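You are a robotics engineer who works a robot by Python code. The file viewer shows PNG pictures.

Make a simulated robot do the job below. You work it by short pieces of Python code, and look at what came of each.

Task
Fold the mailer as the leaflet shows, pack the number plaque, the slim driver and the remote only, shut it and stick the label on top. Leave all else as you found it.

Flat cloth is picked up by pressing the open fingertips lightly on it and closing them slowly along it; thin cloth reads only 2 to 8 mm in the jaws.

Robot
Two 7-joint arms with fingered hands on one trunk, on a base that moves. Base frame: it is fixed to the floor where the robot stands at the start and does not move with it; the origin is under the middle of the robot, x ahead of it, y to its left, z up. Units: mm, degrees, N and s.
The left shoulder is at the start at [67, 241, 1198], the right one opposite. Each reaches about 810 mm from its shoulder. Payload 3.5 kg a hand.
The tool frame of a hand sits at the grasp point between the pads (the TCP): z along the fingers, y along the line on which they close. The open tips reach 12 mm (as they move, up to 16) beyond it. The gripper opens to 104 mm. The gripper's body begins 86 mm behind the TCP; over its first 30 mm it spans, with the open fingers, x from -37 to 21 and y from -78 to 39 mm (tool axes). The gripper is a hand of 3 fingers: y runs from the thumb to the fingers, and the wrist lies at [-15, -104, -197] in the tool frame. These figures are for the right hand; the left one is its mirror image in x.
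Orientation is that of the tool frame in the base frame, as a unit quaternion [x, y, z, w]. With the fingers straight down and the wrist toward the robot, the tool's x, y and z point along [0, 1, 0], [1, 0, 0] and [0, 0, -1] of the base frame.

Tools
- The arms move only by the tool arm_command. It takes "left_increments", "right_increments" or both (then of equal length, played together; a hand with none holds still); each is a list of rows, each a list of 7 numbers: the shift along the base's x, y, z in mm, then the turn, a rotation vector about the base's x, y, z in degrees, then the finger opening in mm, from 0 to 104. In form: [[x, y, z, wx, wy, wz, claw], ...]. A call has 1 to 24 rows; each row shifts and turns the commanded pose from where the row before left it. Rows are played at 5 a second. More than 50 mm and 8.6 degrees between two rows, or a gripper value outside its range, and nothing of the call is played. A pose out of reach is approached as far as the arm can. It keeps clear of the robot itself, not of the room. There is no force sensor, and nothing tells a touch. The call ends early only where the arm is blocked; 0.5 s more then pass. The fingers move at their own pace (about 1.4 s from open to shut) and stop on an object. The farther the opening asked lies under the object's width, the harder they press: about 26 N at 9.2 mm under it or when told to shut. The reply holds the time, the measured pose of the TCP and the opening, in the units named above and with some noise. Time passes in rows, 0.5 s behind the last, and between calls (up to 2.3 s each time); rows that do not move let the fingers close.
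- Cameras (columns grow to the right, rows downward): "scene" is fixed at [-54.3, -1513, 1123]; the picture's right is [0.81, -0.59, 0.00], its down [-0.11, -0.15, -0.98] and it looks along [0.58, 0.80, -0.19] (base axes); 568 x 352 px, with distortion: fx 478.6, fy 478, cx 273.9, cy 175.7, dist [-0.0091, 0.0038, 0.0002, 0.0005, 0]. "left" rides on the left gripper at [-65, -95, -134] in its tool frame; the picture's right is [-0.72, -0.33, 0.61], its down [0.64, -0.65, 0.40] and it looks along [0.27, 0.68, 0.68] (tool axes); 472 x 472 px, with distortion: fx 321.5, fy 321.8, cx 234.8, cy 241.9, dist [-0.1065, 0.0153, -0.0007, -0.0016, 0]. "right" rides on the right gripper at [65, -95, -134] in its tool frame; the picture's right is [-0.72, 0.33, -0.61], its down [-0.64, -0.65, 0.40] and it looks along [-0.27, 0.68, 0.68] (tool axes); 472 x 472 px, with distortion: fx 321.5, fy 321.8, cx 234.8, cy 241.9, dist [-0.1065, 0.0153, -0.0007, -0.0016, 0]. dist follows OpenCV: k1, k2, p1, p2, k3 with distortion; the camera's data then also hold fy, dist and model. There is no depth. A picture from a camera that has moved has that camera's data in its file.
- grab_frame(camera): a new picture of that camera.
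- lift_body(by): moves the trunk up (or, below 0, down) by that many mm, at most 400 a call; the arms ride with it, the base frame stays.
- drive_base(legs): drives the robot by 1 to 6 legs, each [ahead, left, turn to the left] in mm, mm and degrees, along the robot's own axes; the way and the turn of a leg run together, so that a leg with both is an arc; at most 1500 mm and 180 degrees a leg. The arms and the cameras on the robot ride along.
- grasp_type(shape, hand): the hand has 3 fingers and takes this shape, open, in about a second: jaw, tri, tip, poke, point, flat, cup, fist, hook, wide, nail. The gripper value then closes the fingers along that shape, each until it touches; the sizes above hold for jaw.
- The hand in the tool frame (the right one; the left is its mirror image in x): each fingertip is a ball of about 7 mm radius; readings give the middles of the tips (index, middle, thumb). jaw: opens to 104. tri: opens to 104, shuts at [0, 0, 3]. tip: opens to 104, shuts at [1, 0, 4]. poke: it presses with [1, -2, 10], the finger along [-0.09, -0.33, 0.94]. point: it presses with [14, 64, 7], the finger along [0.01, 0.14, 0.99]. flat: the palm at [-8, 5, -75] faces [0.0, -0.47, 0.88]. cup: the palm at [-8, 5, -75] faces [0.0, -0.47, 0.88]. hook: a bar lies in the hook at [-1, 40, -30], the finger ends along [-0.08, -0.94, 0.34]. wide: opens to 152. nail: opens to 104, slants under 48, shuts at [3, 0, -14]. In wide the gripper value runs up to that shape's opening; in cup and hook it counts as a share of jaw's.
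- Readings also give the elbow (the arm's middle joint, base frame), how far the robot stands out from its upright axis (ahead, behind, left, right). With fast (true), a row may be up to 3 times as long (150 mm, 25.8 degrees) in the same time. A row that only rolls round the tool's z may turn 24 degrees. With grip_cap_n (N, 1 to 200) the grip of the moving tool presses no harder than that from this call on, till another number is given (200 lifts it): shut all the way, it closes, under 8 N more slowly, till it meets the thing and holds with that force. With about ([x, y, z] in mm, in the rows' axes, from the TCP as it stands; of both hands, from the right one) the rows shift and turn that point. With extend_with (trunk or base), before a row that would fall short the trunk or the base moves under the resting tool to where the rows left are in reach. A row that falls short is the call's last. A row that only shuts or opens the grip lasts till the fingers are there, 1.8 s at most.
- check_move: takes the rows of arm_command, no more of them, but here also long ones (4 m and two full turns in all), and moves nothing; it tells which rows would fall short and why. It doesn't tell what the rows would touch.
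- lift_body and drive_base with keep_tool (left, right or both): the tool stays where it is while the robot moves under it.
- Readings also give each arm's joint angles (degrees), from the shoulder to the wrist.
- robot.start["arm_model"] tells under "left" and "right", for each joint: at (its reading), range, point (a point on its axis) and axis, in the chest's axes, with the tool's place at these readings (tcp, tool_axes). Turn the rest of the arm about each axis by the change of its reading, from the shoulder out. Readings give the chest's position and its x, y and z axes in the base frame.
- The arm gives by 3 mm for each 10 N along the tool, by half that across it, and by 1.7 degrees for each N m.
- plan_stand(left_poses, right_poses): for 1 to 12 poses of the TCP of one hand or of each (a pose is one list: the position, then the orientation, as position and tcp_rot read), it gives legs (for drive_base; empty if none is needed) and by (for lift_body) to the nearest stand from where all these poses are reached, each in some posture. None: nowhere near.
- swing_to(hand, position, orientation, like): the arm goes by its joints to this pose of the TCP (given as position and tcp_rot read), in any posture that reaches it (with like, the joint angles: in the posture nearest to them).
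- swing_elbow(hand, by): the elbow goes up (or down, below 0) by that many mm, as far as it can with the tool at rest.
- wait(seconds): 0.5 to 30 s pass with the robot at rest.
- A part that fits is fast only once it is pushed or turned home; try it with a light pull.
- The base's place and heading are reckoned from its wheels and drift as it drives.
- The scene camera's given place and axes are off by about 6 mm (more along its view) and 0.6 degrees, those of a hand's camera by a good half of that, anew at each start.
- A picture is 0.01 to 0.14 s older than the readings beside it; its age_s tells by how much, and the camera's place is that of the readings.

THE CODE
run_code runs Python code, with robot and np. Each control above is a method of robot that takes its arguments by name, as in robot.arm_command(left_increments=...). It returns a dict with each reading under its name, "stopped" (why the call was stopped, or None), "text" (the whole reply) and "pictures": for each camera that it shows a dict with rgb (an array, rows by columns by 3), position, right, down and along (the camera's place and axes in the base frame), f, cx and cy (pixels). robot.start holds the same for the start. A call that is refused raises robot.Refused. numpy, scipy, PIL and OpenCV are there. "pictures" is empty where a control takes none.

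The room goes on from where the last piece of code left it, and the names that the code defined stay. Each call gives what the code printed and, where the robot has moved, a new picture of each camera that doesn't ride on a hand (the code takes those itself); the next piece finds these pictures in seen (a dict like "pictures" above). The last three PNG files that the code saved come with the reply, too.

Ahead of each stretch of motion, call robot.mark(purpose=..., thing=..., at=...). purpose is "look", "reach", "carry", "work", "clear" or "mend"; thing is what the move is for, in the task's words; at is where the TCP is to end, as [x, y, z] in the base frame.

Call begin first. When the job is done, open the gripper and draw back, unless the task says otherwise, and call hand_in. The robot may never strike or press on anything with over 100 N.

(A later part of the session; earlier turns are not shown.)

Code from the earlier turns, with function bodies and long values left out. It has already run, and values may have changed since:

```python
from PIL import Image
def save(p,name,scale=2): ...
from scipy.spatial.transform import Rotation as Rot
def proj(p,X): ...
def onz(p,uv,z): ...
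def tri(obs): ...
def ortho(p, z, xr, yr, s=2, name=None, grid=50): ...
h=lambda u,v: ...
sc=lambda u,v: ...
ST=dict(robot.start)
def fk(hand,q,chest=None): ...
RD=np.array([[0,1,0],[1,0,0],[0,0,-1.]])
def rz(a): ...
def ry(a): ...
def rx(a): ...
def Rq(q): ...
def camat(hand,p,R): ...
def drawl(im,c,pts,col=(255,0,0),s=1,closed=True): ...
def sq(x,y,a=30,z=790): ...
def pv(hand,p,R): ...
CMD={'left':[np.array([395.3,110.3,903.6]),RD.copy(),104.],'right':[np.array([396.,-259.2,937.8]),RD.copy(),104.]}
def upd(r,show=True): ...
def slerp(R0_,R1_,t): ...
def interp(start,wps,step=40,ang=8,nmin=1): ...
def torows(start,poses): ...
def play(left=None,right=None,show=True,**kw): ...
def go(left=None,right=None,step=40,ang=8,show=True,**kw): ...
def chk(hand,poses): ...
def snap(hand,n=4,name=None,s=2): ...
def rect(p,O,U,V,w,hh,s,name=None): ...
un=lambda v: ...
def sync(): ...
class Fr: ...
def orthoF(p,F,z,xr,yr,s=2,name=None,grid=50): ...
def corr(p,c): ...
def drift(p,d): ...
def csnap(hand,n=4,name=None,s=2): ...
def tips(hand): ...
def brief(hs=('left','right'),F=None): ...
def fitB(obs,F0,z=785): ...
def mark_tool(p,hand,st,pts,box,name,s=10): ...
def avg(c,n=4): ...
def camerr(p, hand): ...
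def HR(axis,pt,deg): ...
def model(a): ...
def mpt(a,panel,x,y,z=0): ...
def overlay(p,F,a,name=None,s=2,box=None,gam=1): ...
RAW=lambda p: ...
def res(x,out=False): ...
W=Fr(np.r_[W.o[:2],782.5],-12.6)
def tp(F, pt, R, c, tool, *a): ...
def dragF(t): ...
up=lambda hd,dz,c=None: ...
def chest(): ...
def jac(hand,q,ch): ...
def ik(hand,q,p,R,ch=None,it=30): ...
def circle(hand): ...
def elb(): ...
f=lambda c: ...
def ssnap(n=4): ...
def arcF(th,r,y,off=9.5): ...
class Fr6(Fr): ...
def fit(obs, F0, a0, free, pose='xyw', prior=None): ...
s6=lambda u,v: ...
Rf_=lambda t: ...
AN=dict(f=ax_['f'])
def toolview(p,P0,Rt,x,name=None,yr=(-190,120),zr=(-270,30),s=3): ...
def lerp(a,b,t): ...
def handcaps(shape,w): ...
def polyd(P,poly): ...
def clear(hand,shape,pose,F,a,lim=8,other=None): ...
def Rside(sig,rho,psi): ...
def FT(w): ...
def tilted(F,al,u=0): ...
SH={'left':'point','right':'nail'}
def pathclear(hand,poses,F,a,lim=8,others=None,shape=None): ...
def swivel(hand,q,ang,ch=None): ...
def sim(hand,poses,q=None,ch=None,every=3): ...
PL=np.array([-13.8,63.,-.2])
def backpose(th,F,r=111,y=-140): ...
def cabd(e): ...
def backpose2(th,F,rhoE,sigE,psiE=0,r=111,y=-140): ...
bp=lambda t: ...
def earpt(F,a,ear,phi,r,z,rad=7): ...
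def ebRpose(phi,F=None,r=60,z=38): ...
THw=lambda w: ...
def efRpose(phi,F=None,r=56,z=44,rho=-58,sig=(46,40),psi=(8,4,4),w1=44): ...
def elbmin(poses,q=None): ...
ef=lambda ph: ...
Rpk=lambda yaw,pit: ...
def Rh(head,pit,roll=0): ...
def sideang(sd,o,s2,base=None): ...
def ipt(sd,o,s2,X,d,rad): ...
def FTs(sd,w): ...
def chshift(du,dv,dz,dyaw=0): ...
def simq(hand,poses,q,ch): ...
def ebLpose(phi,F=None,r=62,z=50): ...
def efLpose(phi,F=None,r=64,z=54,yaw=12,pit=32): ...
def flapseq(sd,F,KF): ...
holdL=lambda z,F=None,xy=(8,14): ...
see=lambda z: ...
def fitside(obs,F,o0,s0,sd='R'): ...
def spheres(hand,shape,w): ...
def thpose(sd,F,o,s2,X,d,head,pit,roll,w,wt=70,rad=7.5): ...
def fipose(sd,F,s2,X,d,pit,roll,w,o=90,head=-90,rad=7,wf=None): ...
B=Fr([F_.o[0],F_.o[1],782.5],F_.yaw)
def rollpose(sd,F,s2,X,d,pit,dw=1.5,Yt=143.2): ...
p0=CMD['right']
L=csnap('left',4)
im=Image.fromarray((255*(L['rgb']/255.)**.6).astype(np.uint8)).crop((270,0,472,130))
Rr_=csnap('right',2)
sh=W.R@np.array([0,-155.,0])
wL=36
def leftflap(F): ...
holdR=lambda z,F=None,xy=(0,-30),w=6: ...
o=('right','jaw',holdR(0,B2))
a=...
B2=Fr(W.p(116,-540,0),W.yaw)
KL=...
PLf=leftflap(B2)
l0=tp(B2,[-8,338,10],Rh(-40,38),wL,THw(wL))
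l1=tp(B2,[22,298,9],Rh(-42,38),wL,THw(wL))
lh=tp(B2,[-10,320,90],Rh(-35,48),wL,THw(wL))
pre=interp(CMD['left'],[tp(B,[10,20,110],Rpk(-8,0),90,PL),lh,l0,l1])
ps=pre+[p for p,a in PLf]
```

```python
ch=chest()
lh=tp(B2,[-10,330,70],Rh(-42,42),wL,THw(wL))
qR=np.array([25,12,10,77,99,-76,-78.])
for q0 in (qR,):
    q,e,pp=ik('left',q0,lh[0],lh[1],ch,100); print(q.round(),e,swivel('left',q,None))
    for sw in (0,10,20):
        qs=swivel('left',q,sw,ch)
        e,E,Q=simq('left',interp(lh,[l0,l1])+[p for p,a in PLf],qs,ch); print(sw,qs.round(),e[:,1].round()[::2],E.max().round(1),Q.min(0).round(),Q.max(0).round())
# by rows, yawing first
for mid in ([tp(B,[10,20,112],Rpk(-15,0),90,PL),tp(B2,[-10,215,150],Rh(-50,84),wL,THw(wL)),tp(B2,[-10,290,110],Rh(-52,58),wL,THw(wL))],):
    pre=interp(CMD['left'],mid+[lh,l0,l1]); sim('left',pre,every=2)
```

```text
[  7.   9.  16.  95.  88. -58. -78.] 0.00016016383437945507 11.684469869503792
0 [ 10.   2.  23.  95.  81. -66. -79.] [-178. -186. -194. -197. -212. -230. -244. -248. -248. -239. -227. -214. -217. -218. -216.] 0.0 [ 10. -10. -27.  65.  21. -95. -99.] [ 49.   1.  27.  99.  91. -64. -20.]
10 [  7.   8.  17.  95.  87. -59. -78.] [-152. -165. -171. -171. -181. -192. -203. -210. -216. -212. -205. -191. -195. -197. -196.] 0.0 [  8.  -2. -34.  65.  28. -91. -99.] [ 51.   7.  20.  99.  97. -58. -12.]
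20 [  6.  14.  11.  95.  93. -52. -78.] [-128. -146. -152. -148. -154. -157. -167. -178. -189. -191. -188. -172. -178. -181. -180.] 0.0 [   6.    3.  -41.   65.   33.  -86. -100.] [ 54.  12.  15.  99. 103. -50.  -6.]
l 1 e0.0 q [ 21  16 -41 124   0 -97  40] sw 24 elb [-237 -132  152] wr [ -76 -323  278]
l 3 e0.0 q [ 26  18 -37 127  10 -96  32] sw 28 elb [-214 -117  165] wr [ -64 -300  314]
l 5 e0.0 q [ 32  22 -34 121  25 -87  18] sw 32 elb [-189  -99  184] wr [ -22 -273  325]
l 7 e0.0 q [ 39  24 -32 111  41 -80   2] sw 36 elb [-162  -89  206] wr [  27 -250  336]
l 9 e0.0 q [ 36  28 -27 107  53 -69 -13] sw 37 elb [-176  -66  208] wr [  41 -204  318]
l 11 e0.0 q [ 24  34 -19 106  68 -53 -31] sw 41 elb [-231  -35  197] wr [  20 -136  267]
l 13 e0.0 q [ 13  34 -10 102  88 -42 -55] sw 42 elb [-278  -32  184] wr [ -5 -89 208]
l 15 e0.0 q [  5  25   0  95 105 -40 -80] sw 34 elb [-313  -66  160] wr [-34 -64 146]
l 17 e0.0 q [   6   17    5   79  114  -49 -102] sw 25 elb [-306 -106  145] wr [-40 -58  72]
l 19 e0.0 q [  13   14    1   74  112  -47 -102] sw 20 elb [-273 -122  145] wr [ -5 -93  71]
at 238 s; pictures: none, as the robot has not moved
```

```python
def attach(F0,F1,pose):  # pose riding with the box from frame F0 to F1
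    return (F1.p(F0.inv(pose[0])),F1.R@F0.R.T@pose[1],pose[2])
def frlerp(F0,F1,t): return Fr(lerp(F0.o,F1.o,t),F0.yaw+(F1.yaw-F0.yaw)*t)
pin=(CMD['right'][0]+[0,0,5.5],CMD['right'][1],0)
lup=tp(B,[0,25,128],Rpk(-8,0),90,PL)
lp=interp(CMD['left'],[lup],40)
ss=lambda t:t*t*(3-2*t)
rp=[pin]*len(lp)+[attach(B,frlerp(B,B2,ss(t)),pin) for t in np.linspace(0,1,9)[1:]]
print(len(lp),W.inv(rp[-1][0]).round()); q=sim('right',rp,every=6)
for t in (0,.5,1): print(clear('left','point',lup,frlerp(B,B2,t),AN,25,('right','jaw',attach(B,frlerp(B,B2,t),pin))))
q0=sim('left',lp,every=9); q1=ik('left',[7,9,16,95,88,-58,-78.],lh[0],lh[1],ch,100)[0]
for t in np.linspace(0,1,9):
    p,R,pp,J=jac('left',lerp(q0,q1,t),ch); print(B2.inv(p).round(),'elb',W.inv(pp[3]).round(),'wr',W.inv(pp[5]).round(),clear('left','point',(p,R,90),B2,AN,25))
```

```text
4 [ 120. -671.   38.]
r 5 e0.0 q [ 48  19 -40  72  72 -82 -69] sw 41 elb [-125 -758  227] wr [ 128 -638  235]
r 11 e0.0 q [ 47  31 -33  67  79 -84 -78] sw 47 elb [-142 -818  244] wr [ 135 -775  235]
{}
{}
{}
l 3 e0.0 q [  24   13  -41  132   -4 -109   42] sw 22 elb [-223 -148  154] wr [ -97 -330  325]
[-109.  195.  128.] elb [-223. -148.  154.] wr [ -97. -330.  325.] {}
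[-105.  193.  106.] elb [-232. -148.  151.] wr [ -69. -310.  311.] {}
[-101.  191.   89.] elb [-240. -147.  148.] wr [ -45. -284.  295.] {'ix2-efL': 15, 'ix1-efL': 24}
[-94. 191.  79.] elb [-249. -146.  145.] wr [ -26. -253.  275.] {'ix2-efL': 6, 'ix1-efL': 14}
[-82. 194.  75.] elb [-259. -145.  143.] wr [ -12. -219.  253.] {'ix2-efL': 6, 'ix1-efL': 18}
[-65. 205.  76.] elb [-269. -144.  141.] wr [  -6. -181.  228.] {'ix2-efL': 22}
[-43. 227.  81.] elb [-280. -143.  139.] wr [  -7. -142.  202.] {}
[-20. 264.  87.] elb [-291. -141.  137.] wr [ -16. -103.  174.] {}
[  1. 320.  91.] elb [-303. -140.  136.] wr [-34. -64. 146.] {}
at 238 s; pictures: none, as the robot has not moved
```

```python
lup=tp(B,[8,50,142],Rpk(-10,-6),90,PL); lh=tp(B2,[-10,332,95],Rh(-42,42),wL,THw(wL))
lp=interp(CMD['left'],[up('left',40)+(22,),lup],40)
rp=[pin]*2+[attach(B,frlerp(B,B2,ss(t)),pin) for t in np.linspace(0,1,11)[1:]]
for i,(a_,b_) in enumerate(zip(lp+[lp[-1]]*9,rp)):
    c=clear('left','point',a_,frlerp(B,B2,ss(max(i-1,0)/10)),AN,12,('right','jaw',b_))
    if c: print(i,c)
robot.mark(purpose='carry',thing='mailer (square on the table, away from the wall)',at=list(map(float,rp[-1][0])))
r=play(left=lp,right=rp,show=False); elb(); brief(F=B2)
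q0=np.array(ST['left_joint angles']); q1=ik('left',[7,9,16,95,88,-58,-78.],lh[0],lh[1],chest(),100)[0]
for t in np.linspace(0,1,7):
    p,R,pp,J=jac('left',lerp(q0,q1,t),chest()); print(B2.inv(p).round(),'elb',W.inv(pp[3]).round(),clear('left','point',(p,R,90),B2,AN,25))
L=csnap('left'); Rr_=csnap('right'); S=ssnap(); overlay(L,B2,AN,'l.png',2); overlay(Rr_,B2,AN,'r.png',2); overlay(S,B2,AN,'s.png',4,box=(130,100,330,250))
```

```text
0 {'ix2-base': 9, 'ix2-table': 11, 'th0-f': 11, 'th1-f': 12}
elbows W [-238.  -110.7  156.9] [-140.8 -816.   243.8]
left cmd [-103.6  223.5  135.2] err [0.1 1.2 1.7] w 96.2 tips [[-41.5, 208.7, 144.0], [-115.6, 235.5, 193.2], [-76.3, 208.2, 167.1]] tool [[-14.7, 62.7, -0.3], [10.2, -6.3, -57.4], [-16.1, 30.6, -27.0]]
right cmd [   3.5 -130.5   37.9] err [1.1 0.3 1.2] w 10.2 tips [[-1.9, -119.9, 35.9], [14.3, -117.1, 36.3], [4.4, -137.1, 37.5]] tool [[6.5, 10.3, 3.2], [-9.7, 13.1, 2.8], [0.2, -6.9, 1.6]]
[-103.  224.  137.] elb [-239. -110.  157.] {}
[-97. 219. 111.] elb [-248. -115.  153.] {}
[-88. 217.  96.] elb [-257. -119.  149.] {}
[-74. 219.  91.] elb [-267. -122.  146.] {}
[-52. 231.  96.] elb [-278. -126.  143.] {}
[-25. 264. 107.] elb [-290. -129.  140.] {}
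[  1. 322. 116.] elb [-302. -133.  138.] {}
at 240 s; pictures: scene, l.png, r.png, s.png
```

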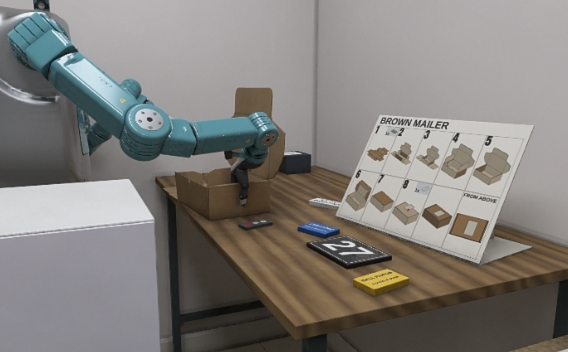

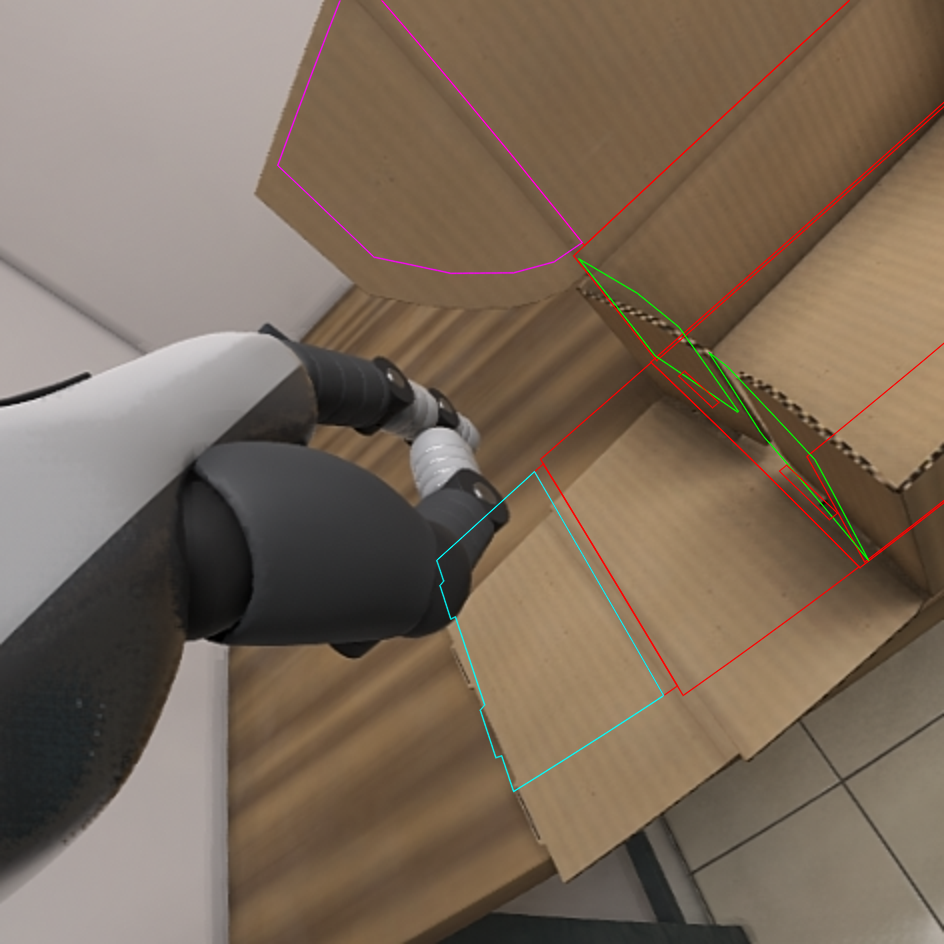

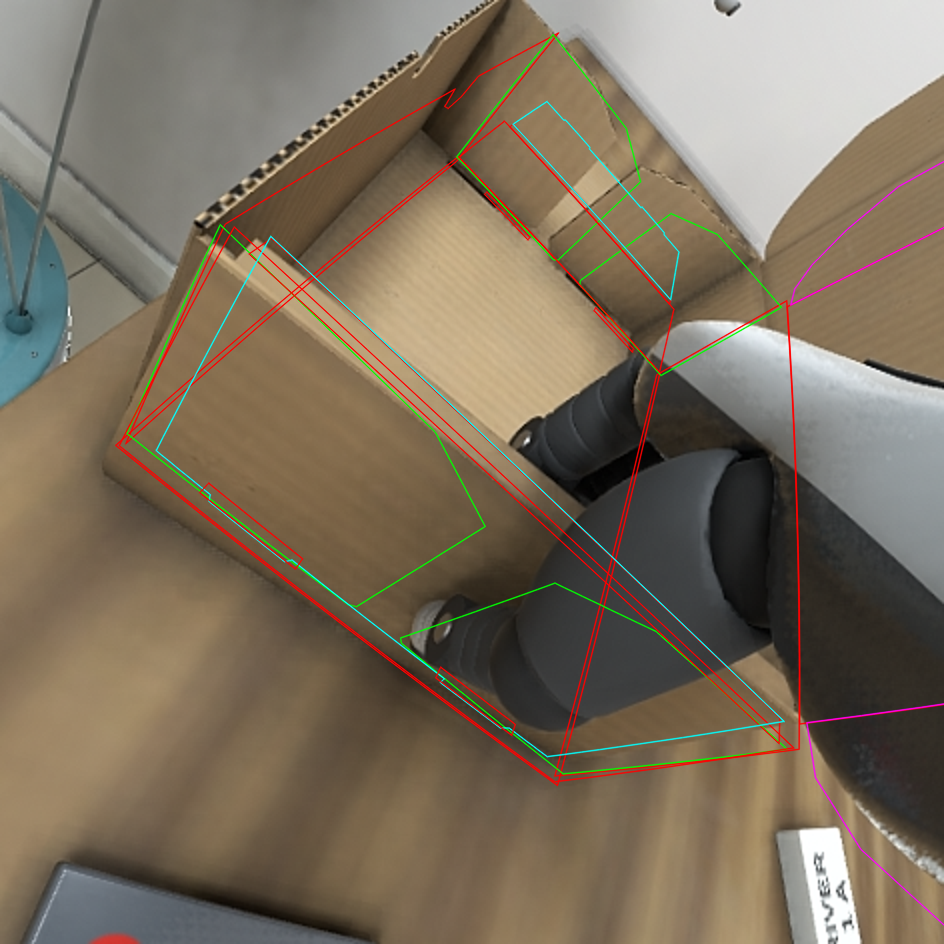

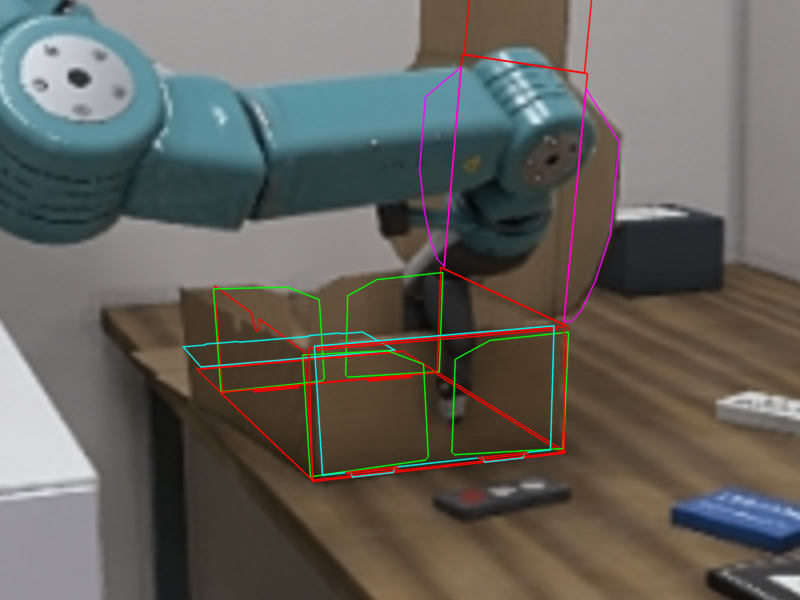

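```python
obs=[(L,'iL',(-80,316),h(565,881)),(L,'oL',(-88,222.6),h(746,761)),(L,'f',(-174,131.5,-1.2),h(901,492)),(L,'base',(-88.5,134.5),h(922,601)),(L,'base',(88.5,134.5),h(660,399)),(L,'b',(174,131.5,-1.2),h(579,288)),(L,'wL',(312,204),h(256,193)),
     (Rr_,'base',(-89,-135.7,-2),h(104,470)),(Rr_,'f',(-174,-131.5,-1.2),h(198,222)),(Rr_,'base',(-87,130),h(424,131)),(Rr_,'f',(-174,-11.5,-1.2),h(414,57)),(Rr_,'b',(176,126),h(763,261)),(Rr_,'oR',(88,-222.6,-2.5),h(797,749))]
F_,a_=fit(obs,B2,dict(AN),['f','b','lid'],pose='xyw')
overlay(L,F_,a_,'l.png',2); overlay(Rr_,F_,a_,'r.png',2); overlay(S,F_,a_,'s.png',4,box=(130,100,330,250))
```

```text
W [ 103.9 -537.8    0. ] yaw -6.5 pitch 0.0 roll 0.0 {'f': 86.3, 'b': 86.1, 'lid': -13.4} 
 res [ -2.3  -0.9  -0.7  -1.8  -0.9   2.3   1.1   0.4  -1.   -1.4  -1.    1.3  -0.2   0.7  -1.3   0.9  -1.4   6.3  -2.9  -0.6  -0.8   1.4  -1.5   0.8   0.2 -15.8]
at 240 s; pictures: l.png, r.png, s.png
```

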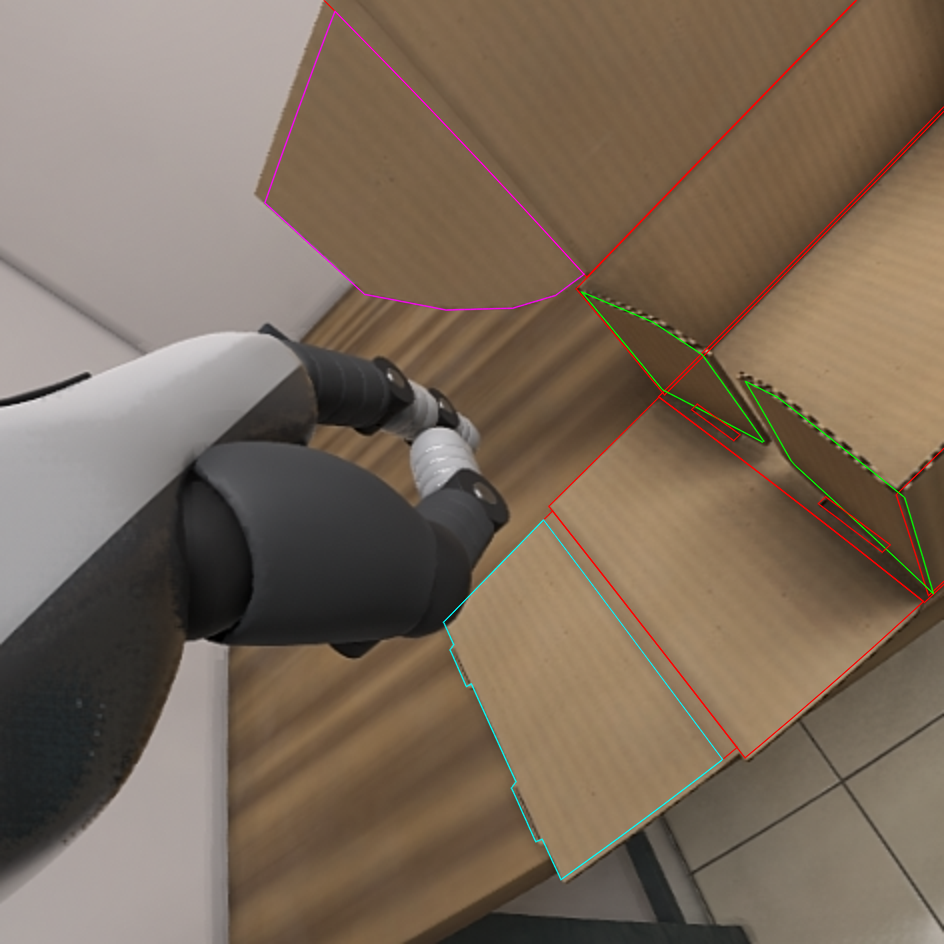

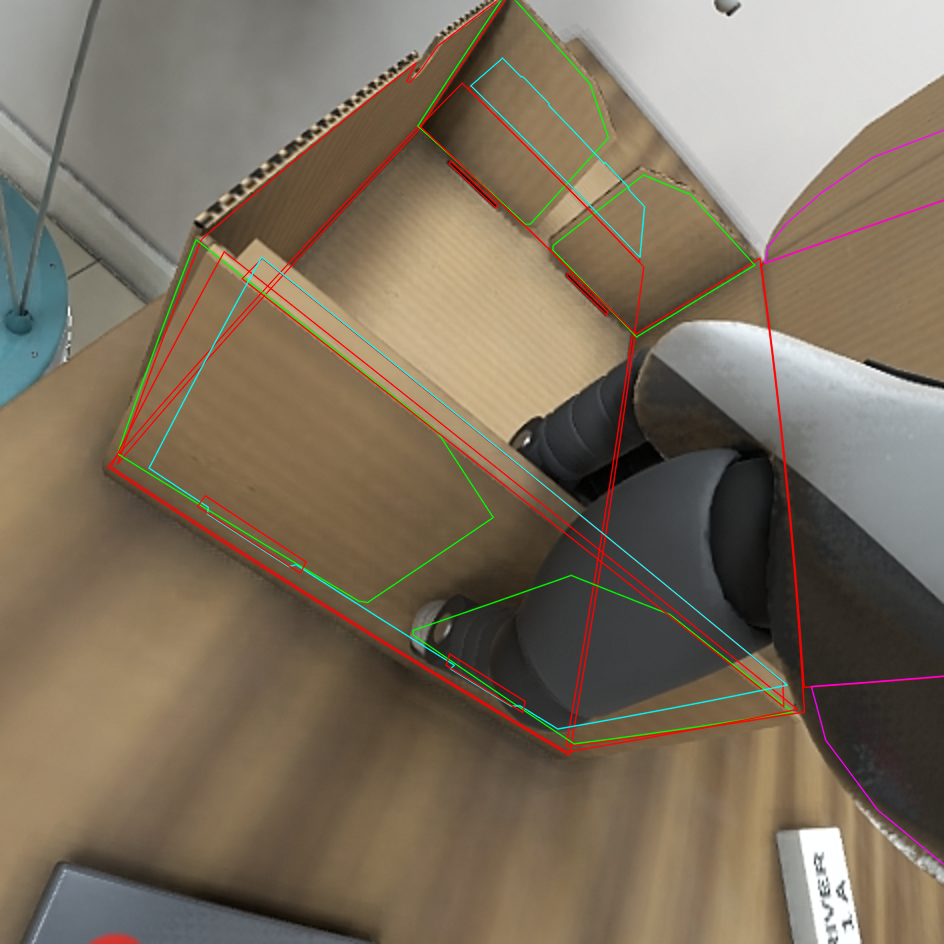

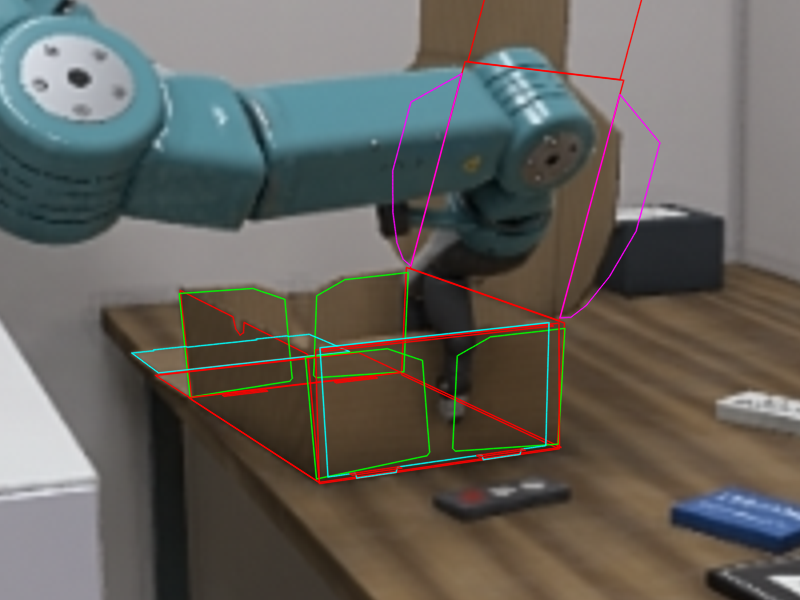

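```python
B=Fr([F_.o[0],F_.o[1],782.5],F_.yaw); AN.update(f=87,b=87,lid=2)
lh=tp(B,[-6,338,95],Rh(-46,42),wL,THw(wL))
q1=ik('left',[7,9,16,95,88,-58,-78.],lh[0],lh[1],chest(),100)[0]; q1=swivel('left',q1,8); q0=np.array(ST['left_joint angles'])
for t in np.linspace(0,1,7):
    p,R,pp,J=jac('left',lerp(q0,q1,t),chest()); print(B.inv(p).round(),'elb',W.inv(pp[3]).round(),'wr',W.inv(pp[5]).round(),clear('left','point',(p,R,90),B,AN,25))
robot.mark(purpose='reach',thing='mailer left side flap',at=list(map(float,lh[0])))
r=robot.swing_to(hand='left',position=list(map(float,lh[0])),orientation=list(map(float,Rot.from_matrix(lh[1]).as_quat())),like=list(map(float,q1))); upd(r,False); print(r['stopped'],r['left_joint angles'],q1.round())
CMD['left']=[lh[0].copy(),lh[1],90]
r=robot.grasp_type(shape='jaw',hand='left'); upd(r,False); CMD['left'][2]=104; SH['left']='jaw'
elb(); brief(F=B)
```

```text
[-67. 230. 137.] elb [-239. -110.  157.] wr [-112. -297.  322.] {}
[-66. 224. 116.] elb [-253. -119.  150.] wr [ -82. -272.  311.] {}
[-62. 221. 104.] elb [-268. -128.  144.] wr [ -59. -238.  295.] {}
[-53. 223. 100.] elb [-285. -137.  140.] wr [ -45. -198.  271.] {}
[-37. 236. 104.] elb [-302. -145.  136.] wr [ -44. -153.  242.] {}
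[-15. 269. 111.] elb [-321. -153.  133.] wr [ -56. -107.  208.] {}
[  5. 327. 116.] elb [-341. -162.  133.] wr [-83. -62. 171.] {}
None [-4.3, 16.0, 13.4, 109.0, 92.0, -49.5, -71.0] [ -0.   4.  23. 109.  84. -63. -72.]
elbows W [-358.2 -102.4  144.5] [-141.3 -815.   242.9]
left cmd [  4.5 327.1 116.3] err [-0.3 -0.6  0.8] w 95.3 tips [[29.0, 292.6, 158.6], [39.1, 305.4, 154.1], [-18.5, 347.6, 76.6]] tool [[-5.7, 58.7, 3.2], [10.4, 53.9, 4.5], [-1.7, -50.8, 4.1]]
right cmd [   1.3 -133.6   37.9] err [3.  0.7 0.5] w 10.3 tips [[-1.3, -121.7, 35.4], [15.3, -120.9, 35.6], [2.6, -139.6, 37.9]] tool [[6.7, 10.6, 3.0], [-9.7, 13.1, 2.8], [1.0, -6.8, 0.5]]
at 245 s; pictures: scene
```

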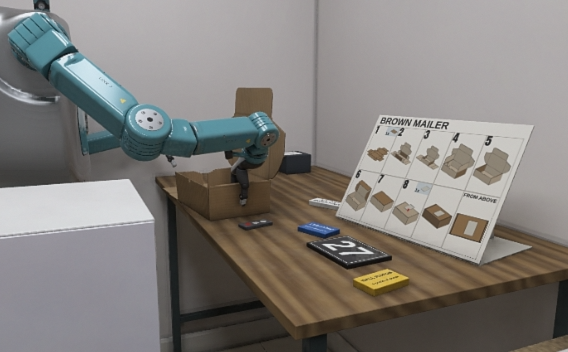

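```python
KL=[(9,8,24,70,-38,37,0),(14,14,21,65,-40,36,0),(21,22,16,62,-44,34,2),(30,34,10,60,-50,32,6),(40,47,3,59,-58,31,11),(50,60,-4,58,-65,33,18),(60,60,-9,57,-71,36,25),(70,60,-14,55,-76,41,32),(80,60,-18,52,-82,47,40),(90,60,-21,46,-87,54,46)]
PLf=leftflap(B)
l0=tp(B,[-14,335,11],Rh(-36,38),wL,THw(wL)); l1=tp(B,[26,296,9.5],Rh(-37,38),wL,THw(wL))
ps=interp(CMD['left'],[l0,l1])+[p for p,a in PLf]
q=sim('left',ps,every=2)
def rollF(F,ang,y=-135.75):
    Rr=F.R@rx(ang)@F.R.T; pv=F.p(np.array([0,y,-2.5])); G=Fr6(pv+Rr@(F.o-pv),F.yaw); G.R=Rr@F.R; return G
for p in interp(CMD['left'],[l0],20): print(clear('left','jaw',p,rollF(B,5),AN,10))
```

```text
l 1 e0.0 q [ -7   7  15 101  98 -47 -89] sw 17 elb [-376 -150  137] wr [-106  -80  105]
l 3 e0.0 q [ -4   2  15  93 100 -45 -98] sw 8 elb [-358 -177  132] wr [ -94 -106   72]
l 5 e0.0 q [ -1   2  12  93  98 -44 -95] sw 6 elb [-341 -176  131] wr [ -72 -117   84]
l 7 e0.0 q [ -1   4  10 100  97 -45 -87] sw 7 elb [-344 -169  132] wr [ -68 -125  117]
l 9 e0.0 q [  2   5   3 105  93 -46 -71] sw 7 elb [-327 -164  132] wr [ -48 -154  155]
l 11 e0.0 q [  7   6  -6 108  75 -45 -43] sw 7 elb [-299 -166  133] wr [ -28 -202  191]
l 13 e0.0 q [ 14   2 -13 109  50 -55 -15] sw 3 elb [-265 -192  137] wr [ -10 -255  231]
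l 15 e0.0 q [ 22  -1 -21 107  32 -70  -5] sw 5 elb [-224 -208  150] wr [  10 -305  269]
l 17 e0.0 q [ 32  -1 -31 102  21 -84  -5] sw 12 elb [-180 -216  170] wr [  22 -357  303]
l 19 e0.0 q [ 41   0 -35  94  30 -92 -20] sw 19 elb [-141 -209  197] wr [  56 -369  316]
l 21 e0.0 q [ 45   3 -32  84  48 -91 -44] sw 22 elb [-123 -194  212] wr [ 101 -335  304]
l 23 e0.0 q [ 37   5 -24  84  59 -81 -55] sw 17 elb [-157 -178  185] wr [  93 -283  252]
l 25 e0.0 q [ 37   5 -26  81  56 -80 -56] sw 18 elb [-157 -182  185] wr [  94 -294  237]
l 27 e0.0 q [ 38   5 -29  79  52 -80 -55] sw 19 elb [-153 -183  187] wr [  95 -304  229]
l 29 e0.0 q [ 38   5 -30  78  50 -81 -54] sw 21 elb [-151 -181  189] wr [  96 -307  226]
l 30 e0.0 q [ 38   6 -30  79  50 -81 -54] sw 21 elb [-153 -178  188] wr [  95 -302  225]
{}
{}
{}
{}
{'ix2-iL': 5, 'th2-table': 6, 'mid2-iL': 9}
at 245 s; pictures: none, as the robot has not moved
```

```python
wL=52
l0=tp(B,[-14,336,11],Rh(-36,38),wL,THw(wL)); l1=tp(B,[26,296,9.5],Rh(-37,38),wL,THw(wL))
pin=tuple(CMD['right'])
lp=interp(CMD['left'],[tp(B,[-12,340,40],Rh(-38,39),wL,THw(wL)),l0],18)
rp=[attach(B,rollF(B,t),pin) for t in np.linspace(0,6,len(lp)+1)[1:]]
robot.mark(purpose='work',thing='mailer (tip it to get under the left flap)',at=list(map(float,rp[-1][0])))
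r=play(left=lp,right=rp,show=False); elb(); brief(F=B)
T=rollF(B,5)
L=csnap('left'); Rr_=csnap('right'); S=ssnap(); overlay(L,T,AN,'l.png',2); overlay(Rr_,T,AN,'r.png',2); overlay(S,T,AN,'s.png',4,box=(130,100,330,250))
```

```text
elbows W [-381.2 -128.6  142.5] [-142.  -818.9  243.1]
left cmd [  1.  325.1  39.6] err [-0.8 -1.8  0.1] w 49.8 tips [[14.5, 305.8, 61.8], [25.8, 317.9, 63.6], [-13.8, 333.5, 13.2]] tool [[-5.8, 30.9, 3.7], [10.6, 33.6, 4.2], [0.1, -31.5, 2.6]]
right cmd [   1.3 -137.9   37.8] err [ 1.1 -0.7  0.4] w 10.3 tips [[-3.6, -127.2, 36.2], [13.5, -126.4, 36.7], [0.7, -145.1, 37.0]] tool [[7.2, 10.4, 3.1], [-9.7, 13.1, 2.8], [1.0, -6.8, 0.5]]
at 247 s; pictures: scene, l.png, r.png, s.png
```

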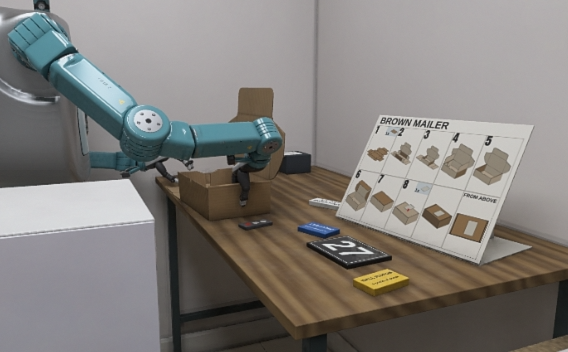

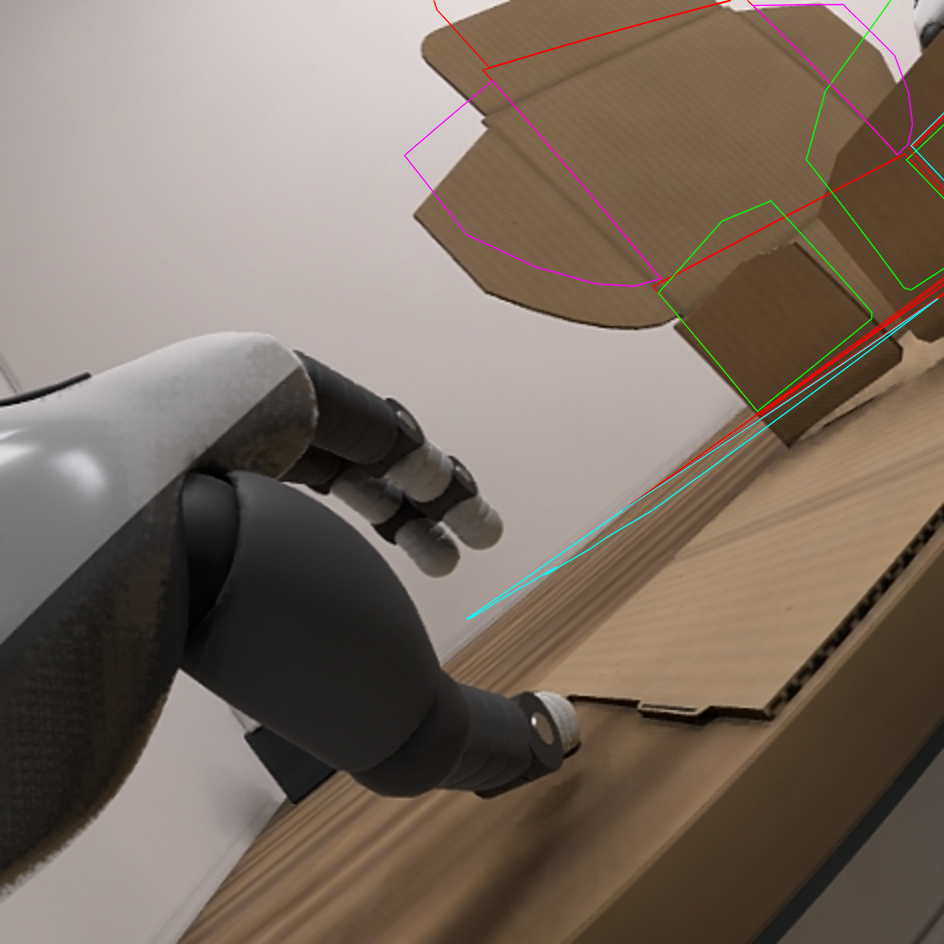

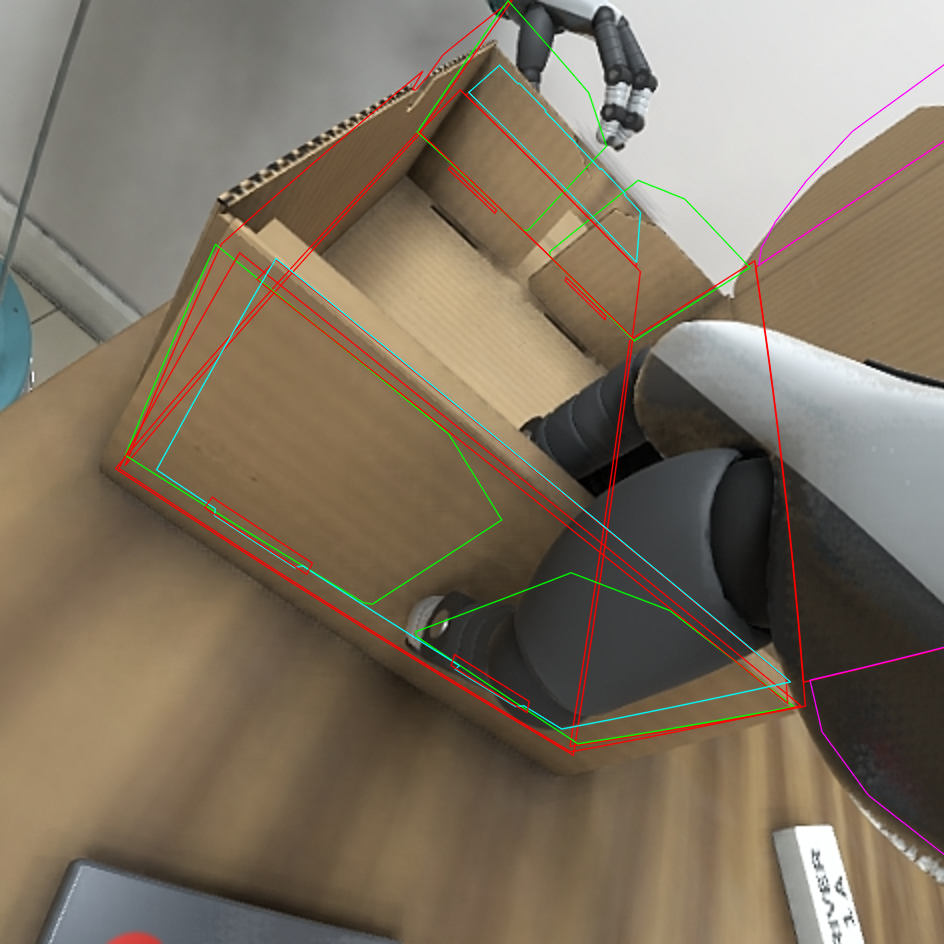

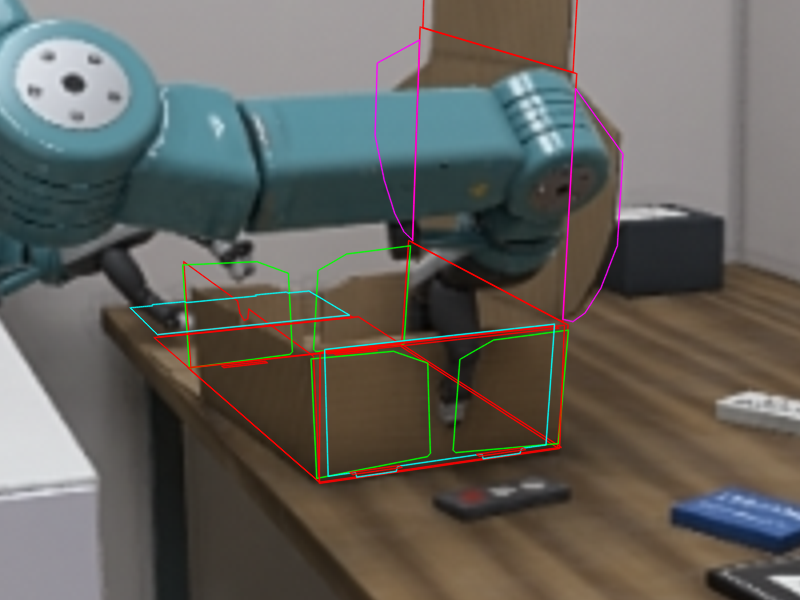

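```python
p0=tuple(CMD['right'])
mv=lambda p,d,F=None:(p[0]+(F or B).R@np.array(d,float),p[1],p[2])
robot.mark(purpose='mend',thing='mailer (tip it to get under the left flap)',at=list(map(float,mv(p0,[0,-6,-7])[0])))
r=play(right=[mv(p0,d) for d in ([0,0,-4],[0,0,-7],[0,-2,-7],[0,-4,-7],[0,-6,-7])],show=False); brief(F=B)
L=csnap('left'); Rr_=csnap('right'); overlay(L,T,AN,'l.png',2); overlay(Rr_,T,AN,'r.png',2)
```

```text
left cmd [  1.  325.1  39.6] err [-1.  -0.5  0.1] w 51.6 tips [[15.3, 305.7, 63.4], [25.7, 319.2, 63.6], [-15.6, 335.0, 11.1]] tool [[-6.4, 33.1, 3.9], [10.6, 33.6, 4.2], [-0.7, -34.1, 2.8]]
right cmd [   1.3 -143.9   30.8] err [3.  3.4 6.3] w 10.3 tips [[-6.7, -127.7, 35.5], [15.4, -128.3, 35.8], [1.3, -146.6, 35.5]] tool [[12.3, 11.2, 2.9], [-9.7, 13.1, 2.8], [2.3, -6.6, 0.9]]
at 249 s; pictures: scene, l.png, r.png
```

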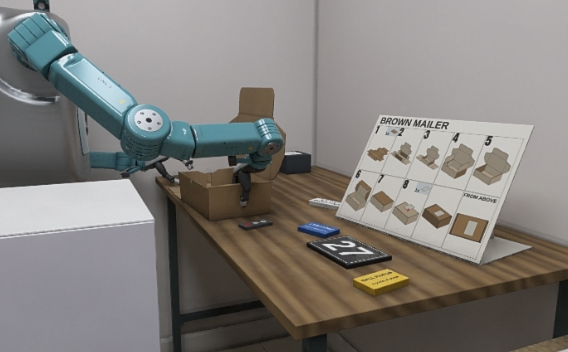

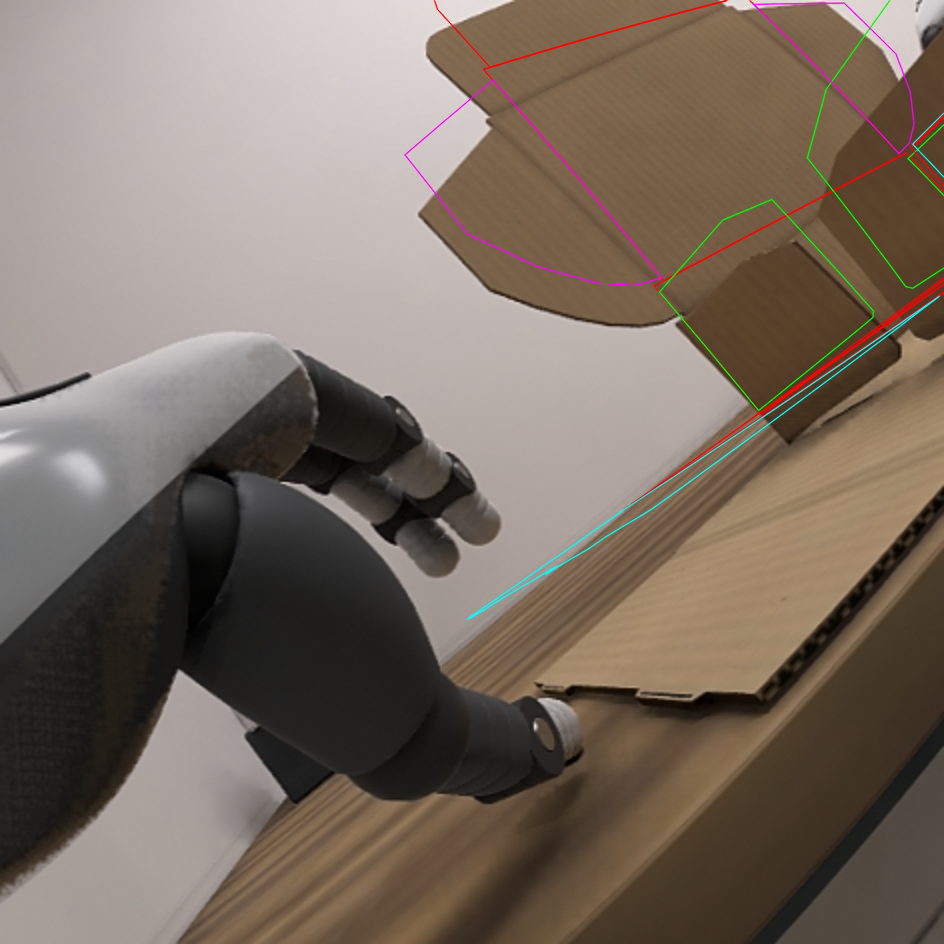

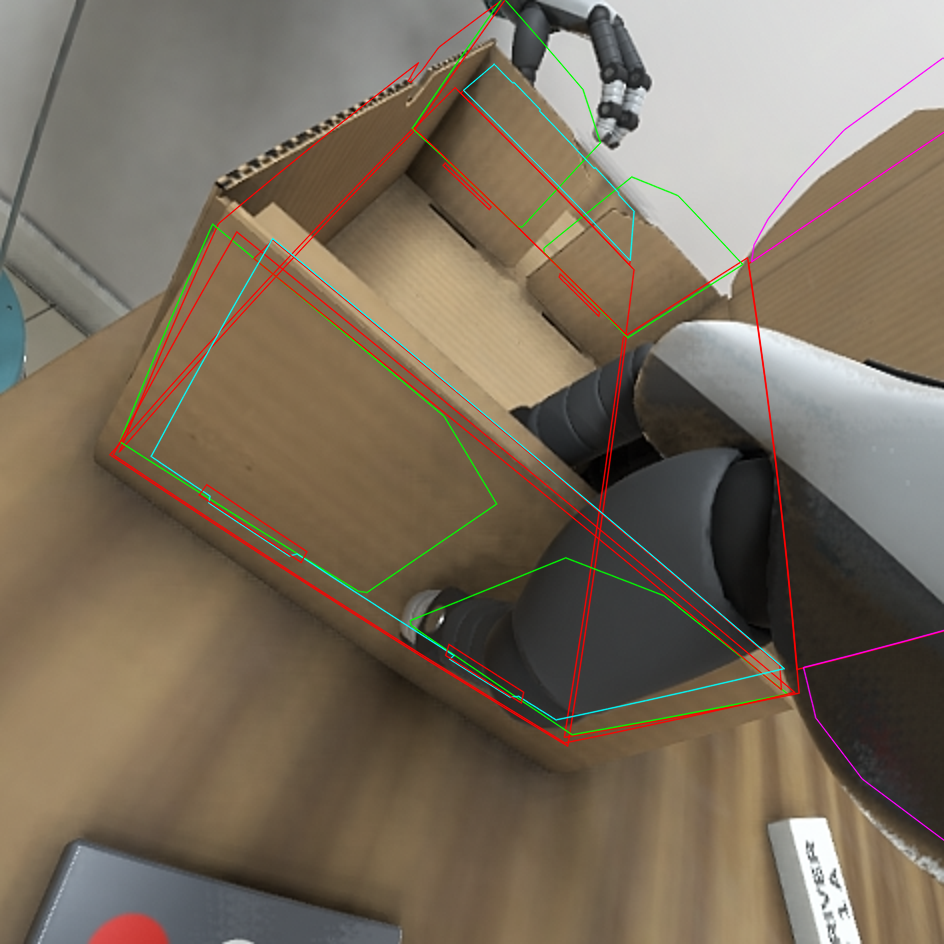

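```python
p1=attach(B,rollF(B,4,-141),tuple(CMD['right']))
ps=interp(CMD['right'],[mv(p1,[0,-3,0])],2,1.5); print(len(ps),B.inv(ps[-1][0]))
r=play(right=ps,show=False); brief(F=B)
L=csnap('left'); Rr_=csnap('right'); overlay(L,T,AN,'l.png',2); overlay(Rr_,T,AN,'r.png',2)
```

```text
3 [   1.3 -149.2   30.6]
left cmd [  1.  325.1  39.6] err [-1.2 -0.9  0.4] w 51.6 tips [[15.0, 305.3, 63.7], [25.4, 318.7, 63.9], [-15.8, 334.6, 11.4]] tool [[-6.4, 33.1, 3.9], [10.6, 33.6, 4.2], [-0.7, -34.1, 2.8]]
right cmd [   1.3 -149.2   30.6] err [2.7 0.6 6.3] w 11.7 tips [[3.7, -135.9, 36.1], [15.1, -136.3, 36.4], [1.9, -153.0, 36.5]] tool [[1.7, 12.2, 3.0], [-9.7, 13.1, 2.8], [1.6, -4.7, -0.4]]
at 250 s; pictures: scene, l.png, r.png
```

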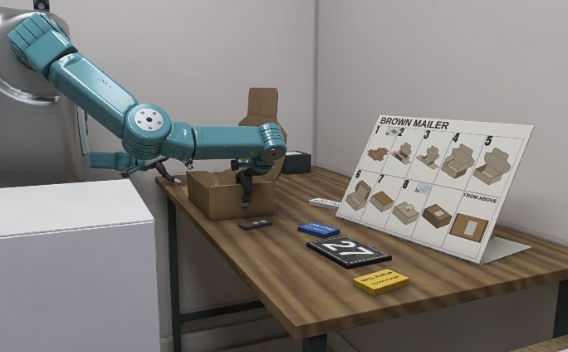

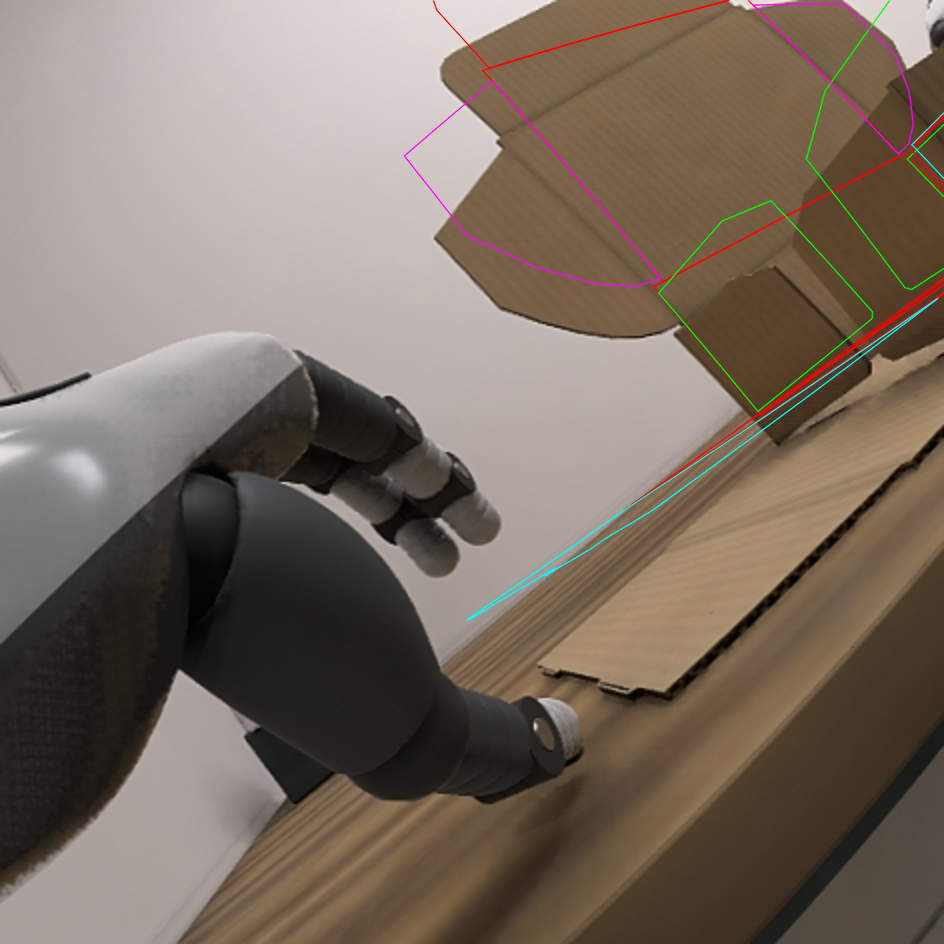

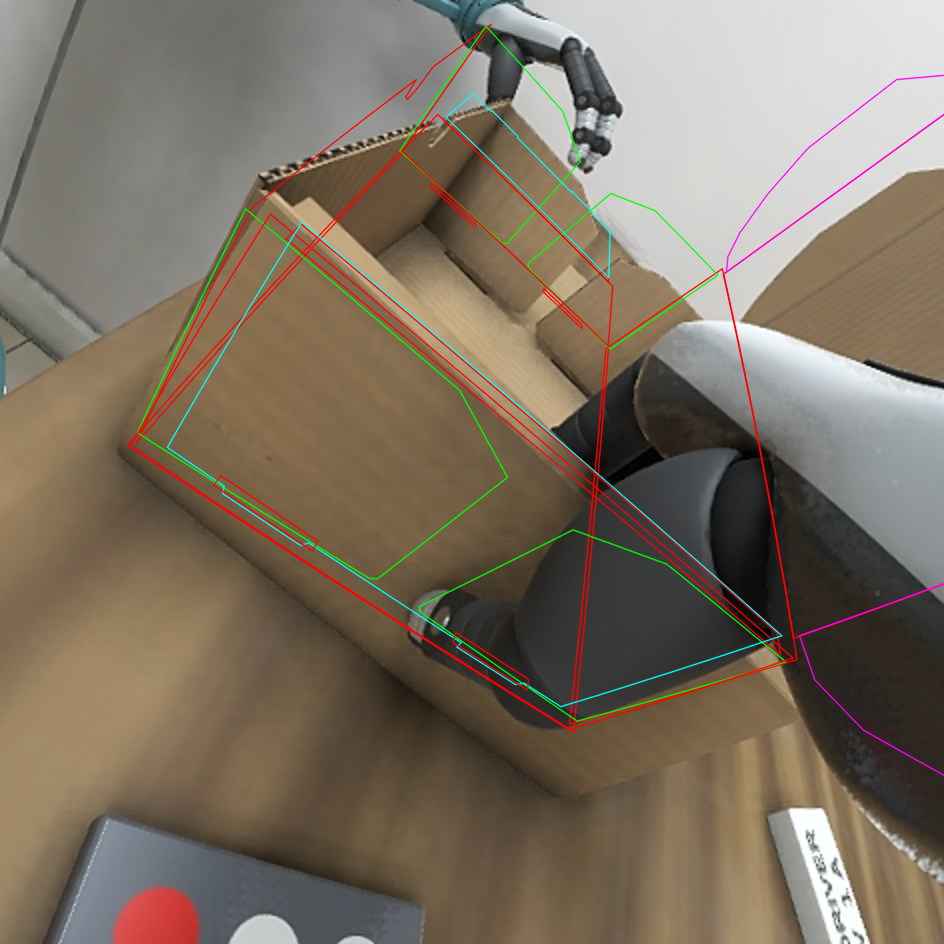

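```python
obs=[(L,'iL',(-80,316),h(670,692)),(L,'iL',(80,316),h(538,664)),(L,'base',(88.5,134.5),h(780,445)),(L,'b',(174,131.5,-1.2),h(677,331)),(L,'oL',(-88,222.6),h(905,466)),
     (Rr_,'base',(-89,-135.7,-2),h(119,451)),(Rr_,'base',(89,-135.7,-2),h(565,798)),(Rr_,'f',(-174,-131.5,-1.2),h(261,178)),(Rr_,'base',(-87,130),h(425,224)),(Rr_,'f',(-174,131.5,-1.2),h(510,102))]
F_,a_=fit(obs,B,dict(AN),['f','b'],pose='xyw')
overlay(L,F_,a_,'l.png',2); overlay(Rr_,F_,a_,'r.png',2)
B=Fr([F_.o[0],F_.o[1],782.5],F_.yaw); brief(F=B); print((B.R.T@CMD['right'][1]).round(2))
```

```text
W [ 122.1 -549.4    0. ] yaw -14.1 pitch 0.0 roll 0.0 {'f': 86.0, 'b': 91.2} 
 res [-7.5  0.  -1.8 -0.2 -3.9  1.9  1.1  1.   0.4 -4.4  0.2 -0.5 -1.  -0.1 -1.9  5.1 -1.8  0.8 -1.2  1.3]
left cmd [-60.5 333.5  39.6] err [-1.1 -1.1  0.4] w 51.6 tips [[-44.0, 315.7, 63.7], [-35.5, 330.4, 63.9], [-78.4, 340.7, 11.4]] tool [[-6.4, 33.1, 3.9], [10.6, 33.6, 4.2], [-0.7, -34.1, 2.8]]
right cmd [   2.6 -136.6   30.6] err [2.6 1.  6.3] w 11.7 tips [[3.2, -123.1, 36.1], [14.6, -122.0, 36.4], [3.7, -140.3, 36.5]] tool [[1.7, 12.2, 3.0], [-9.7, 13.1, 2.8], [1.6, -4.7, -0.4]]
[[-1.  -0.  -0. ]
 [-0.   1.   0.2]
 [ 0.   0.2 -1. ]]
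at 250 s; pictures: l.png, r.png
```

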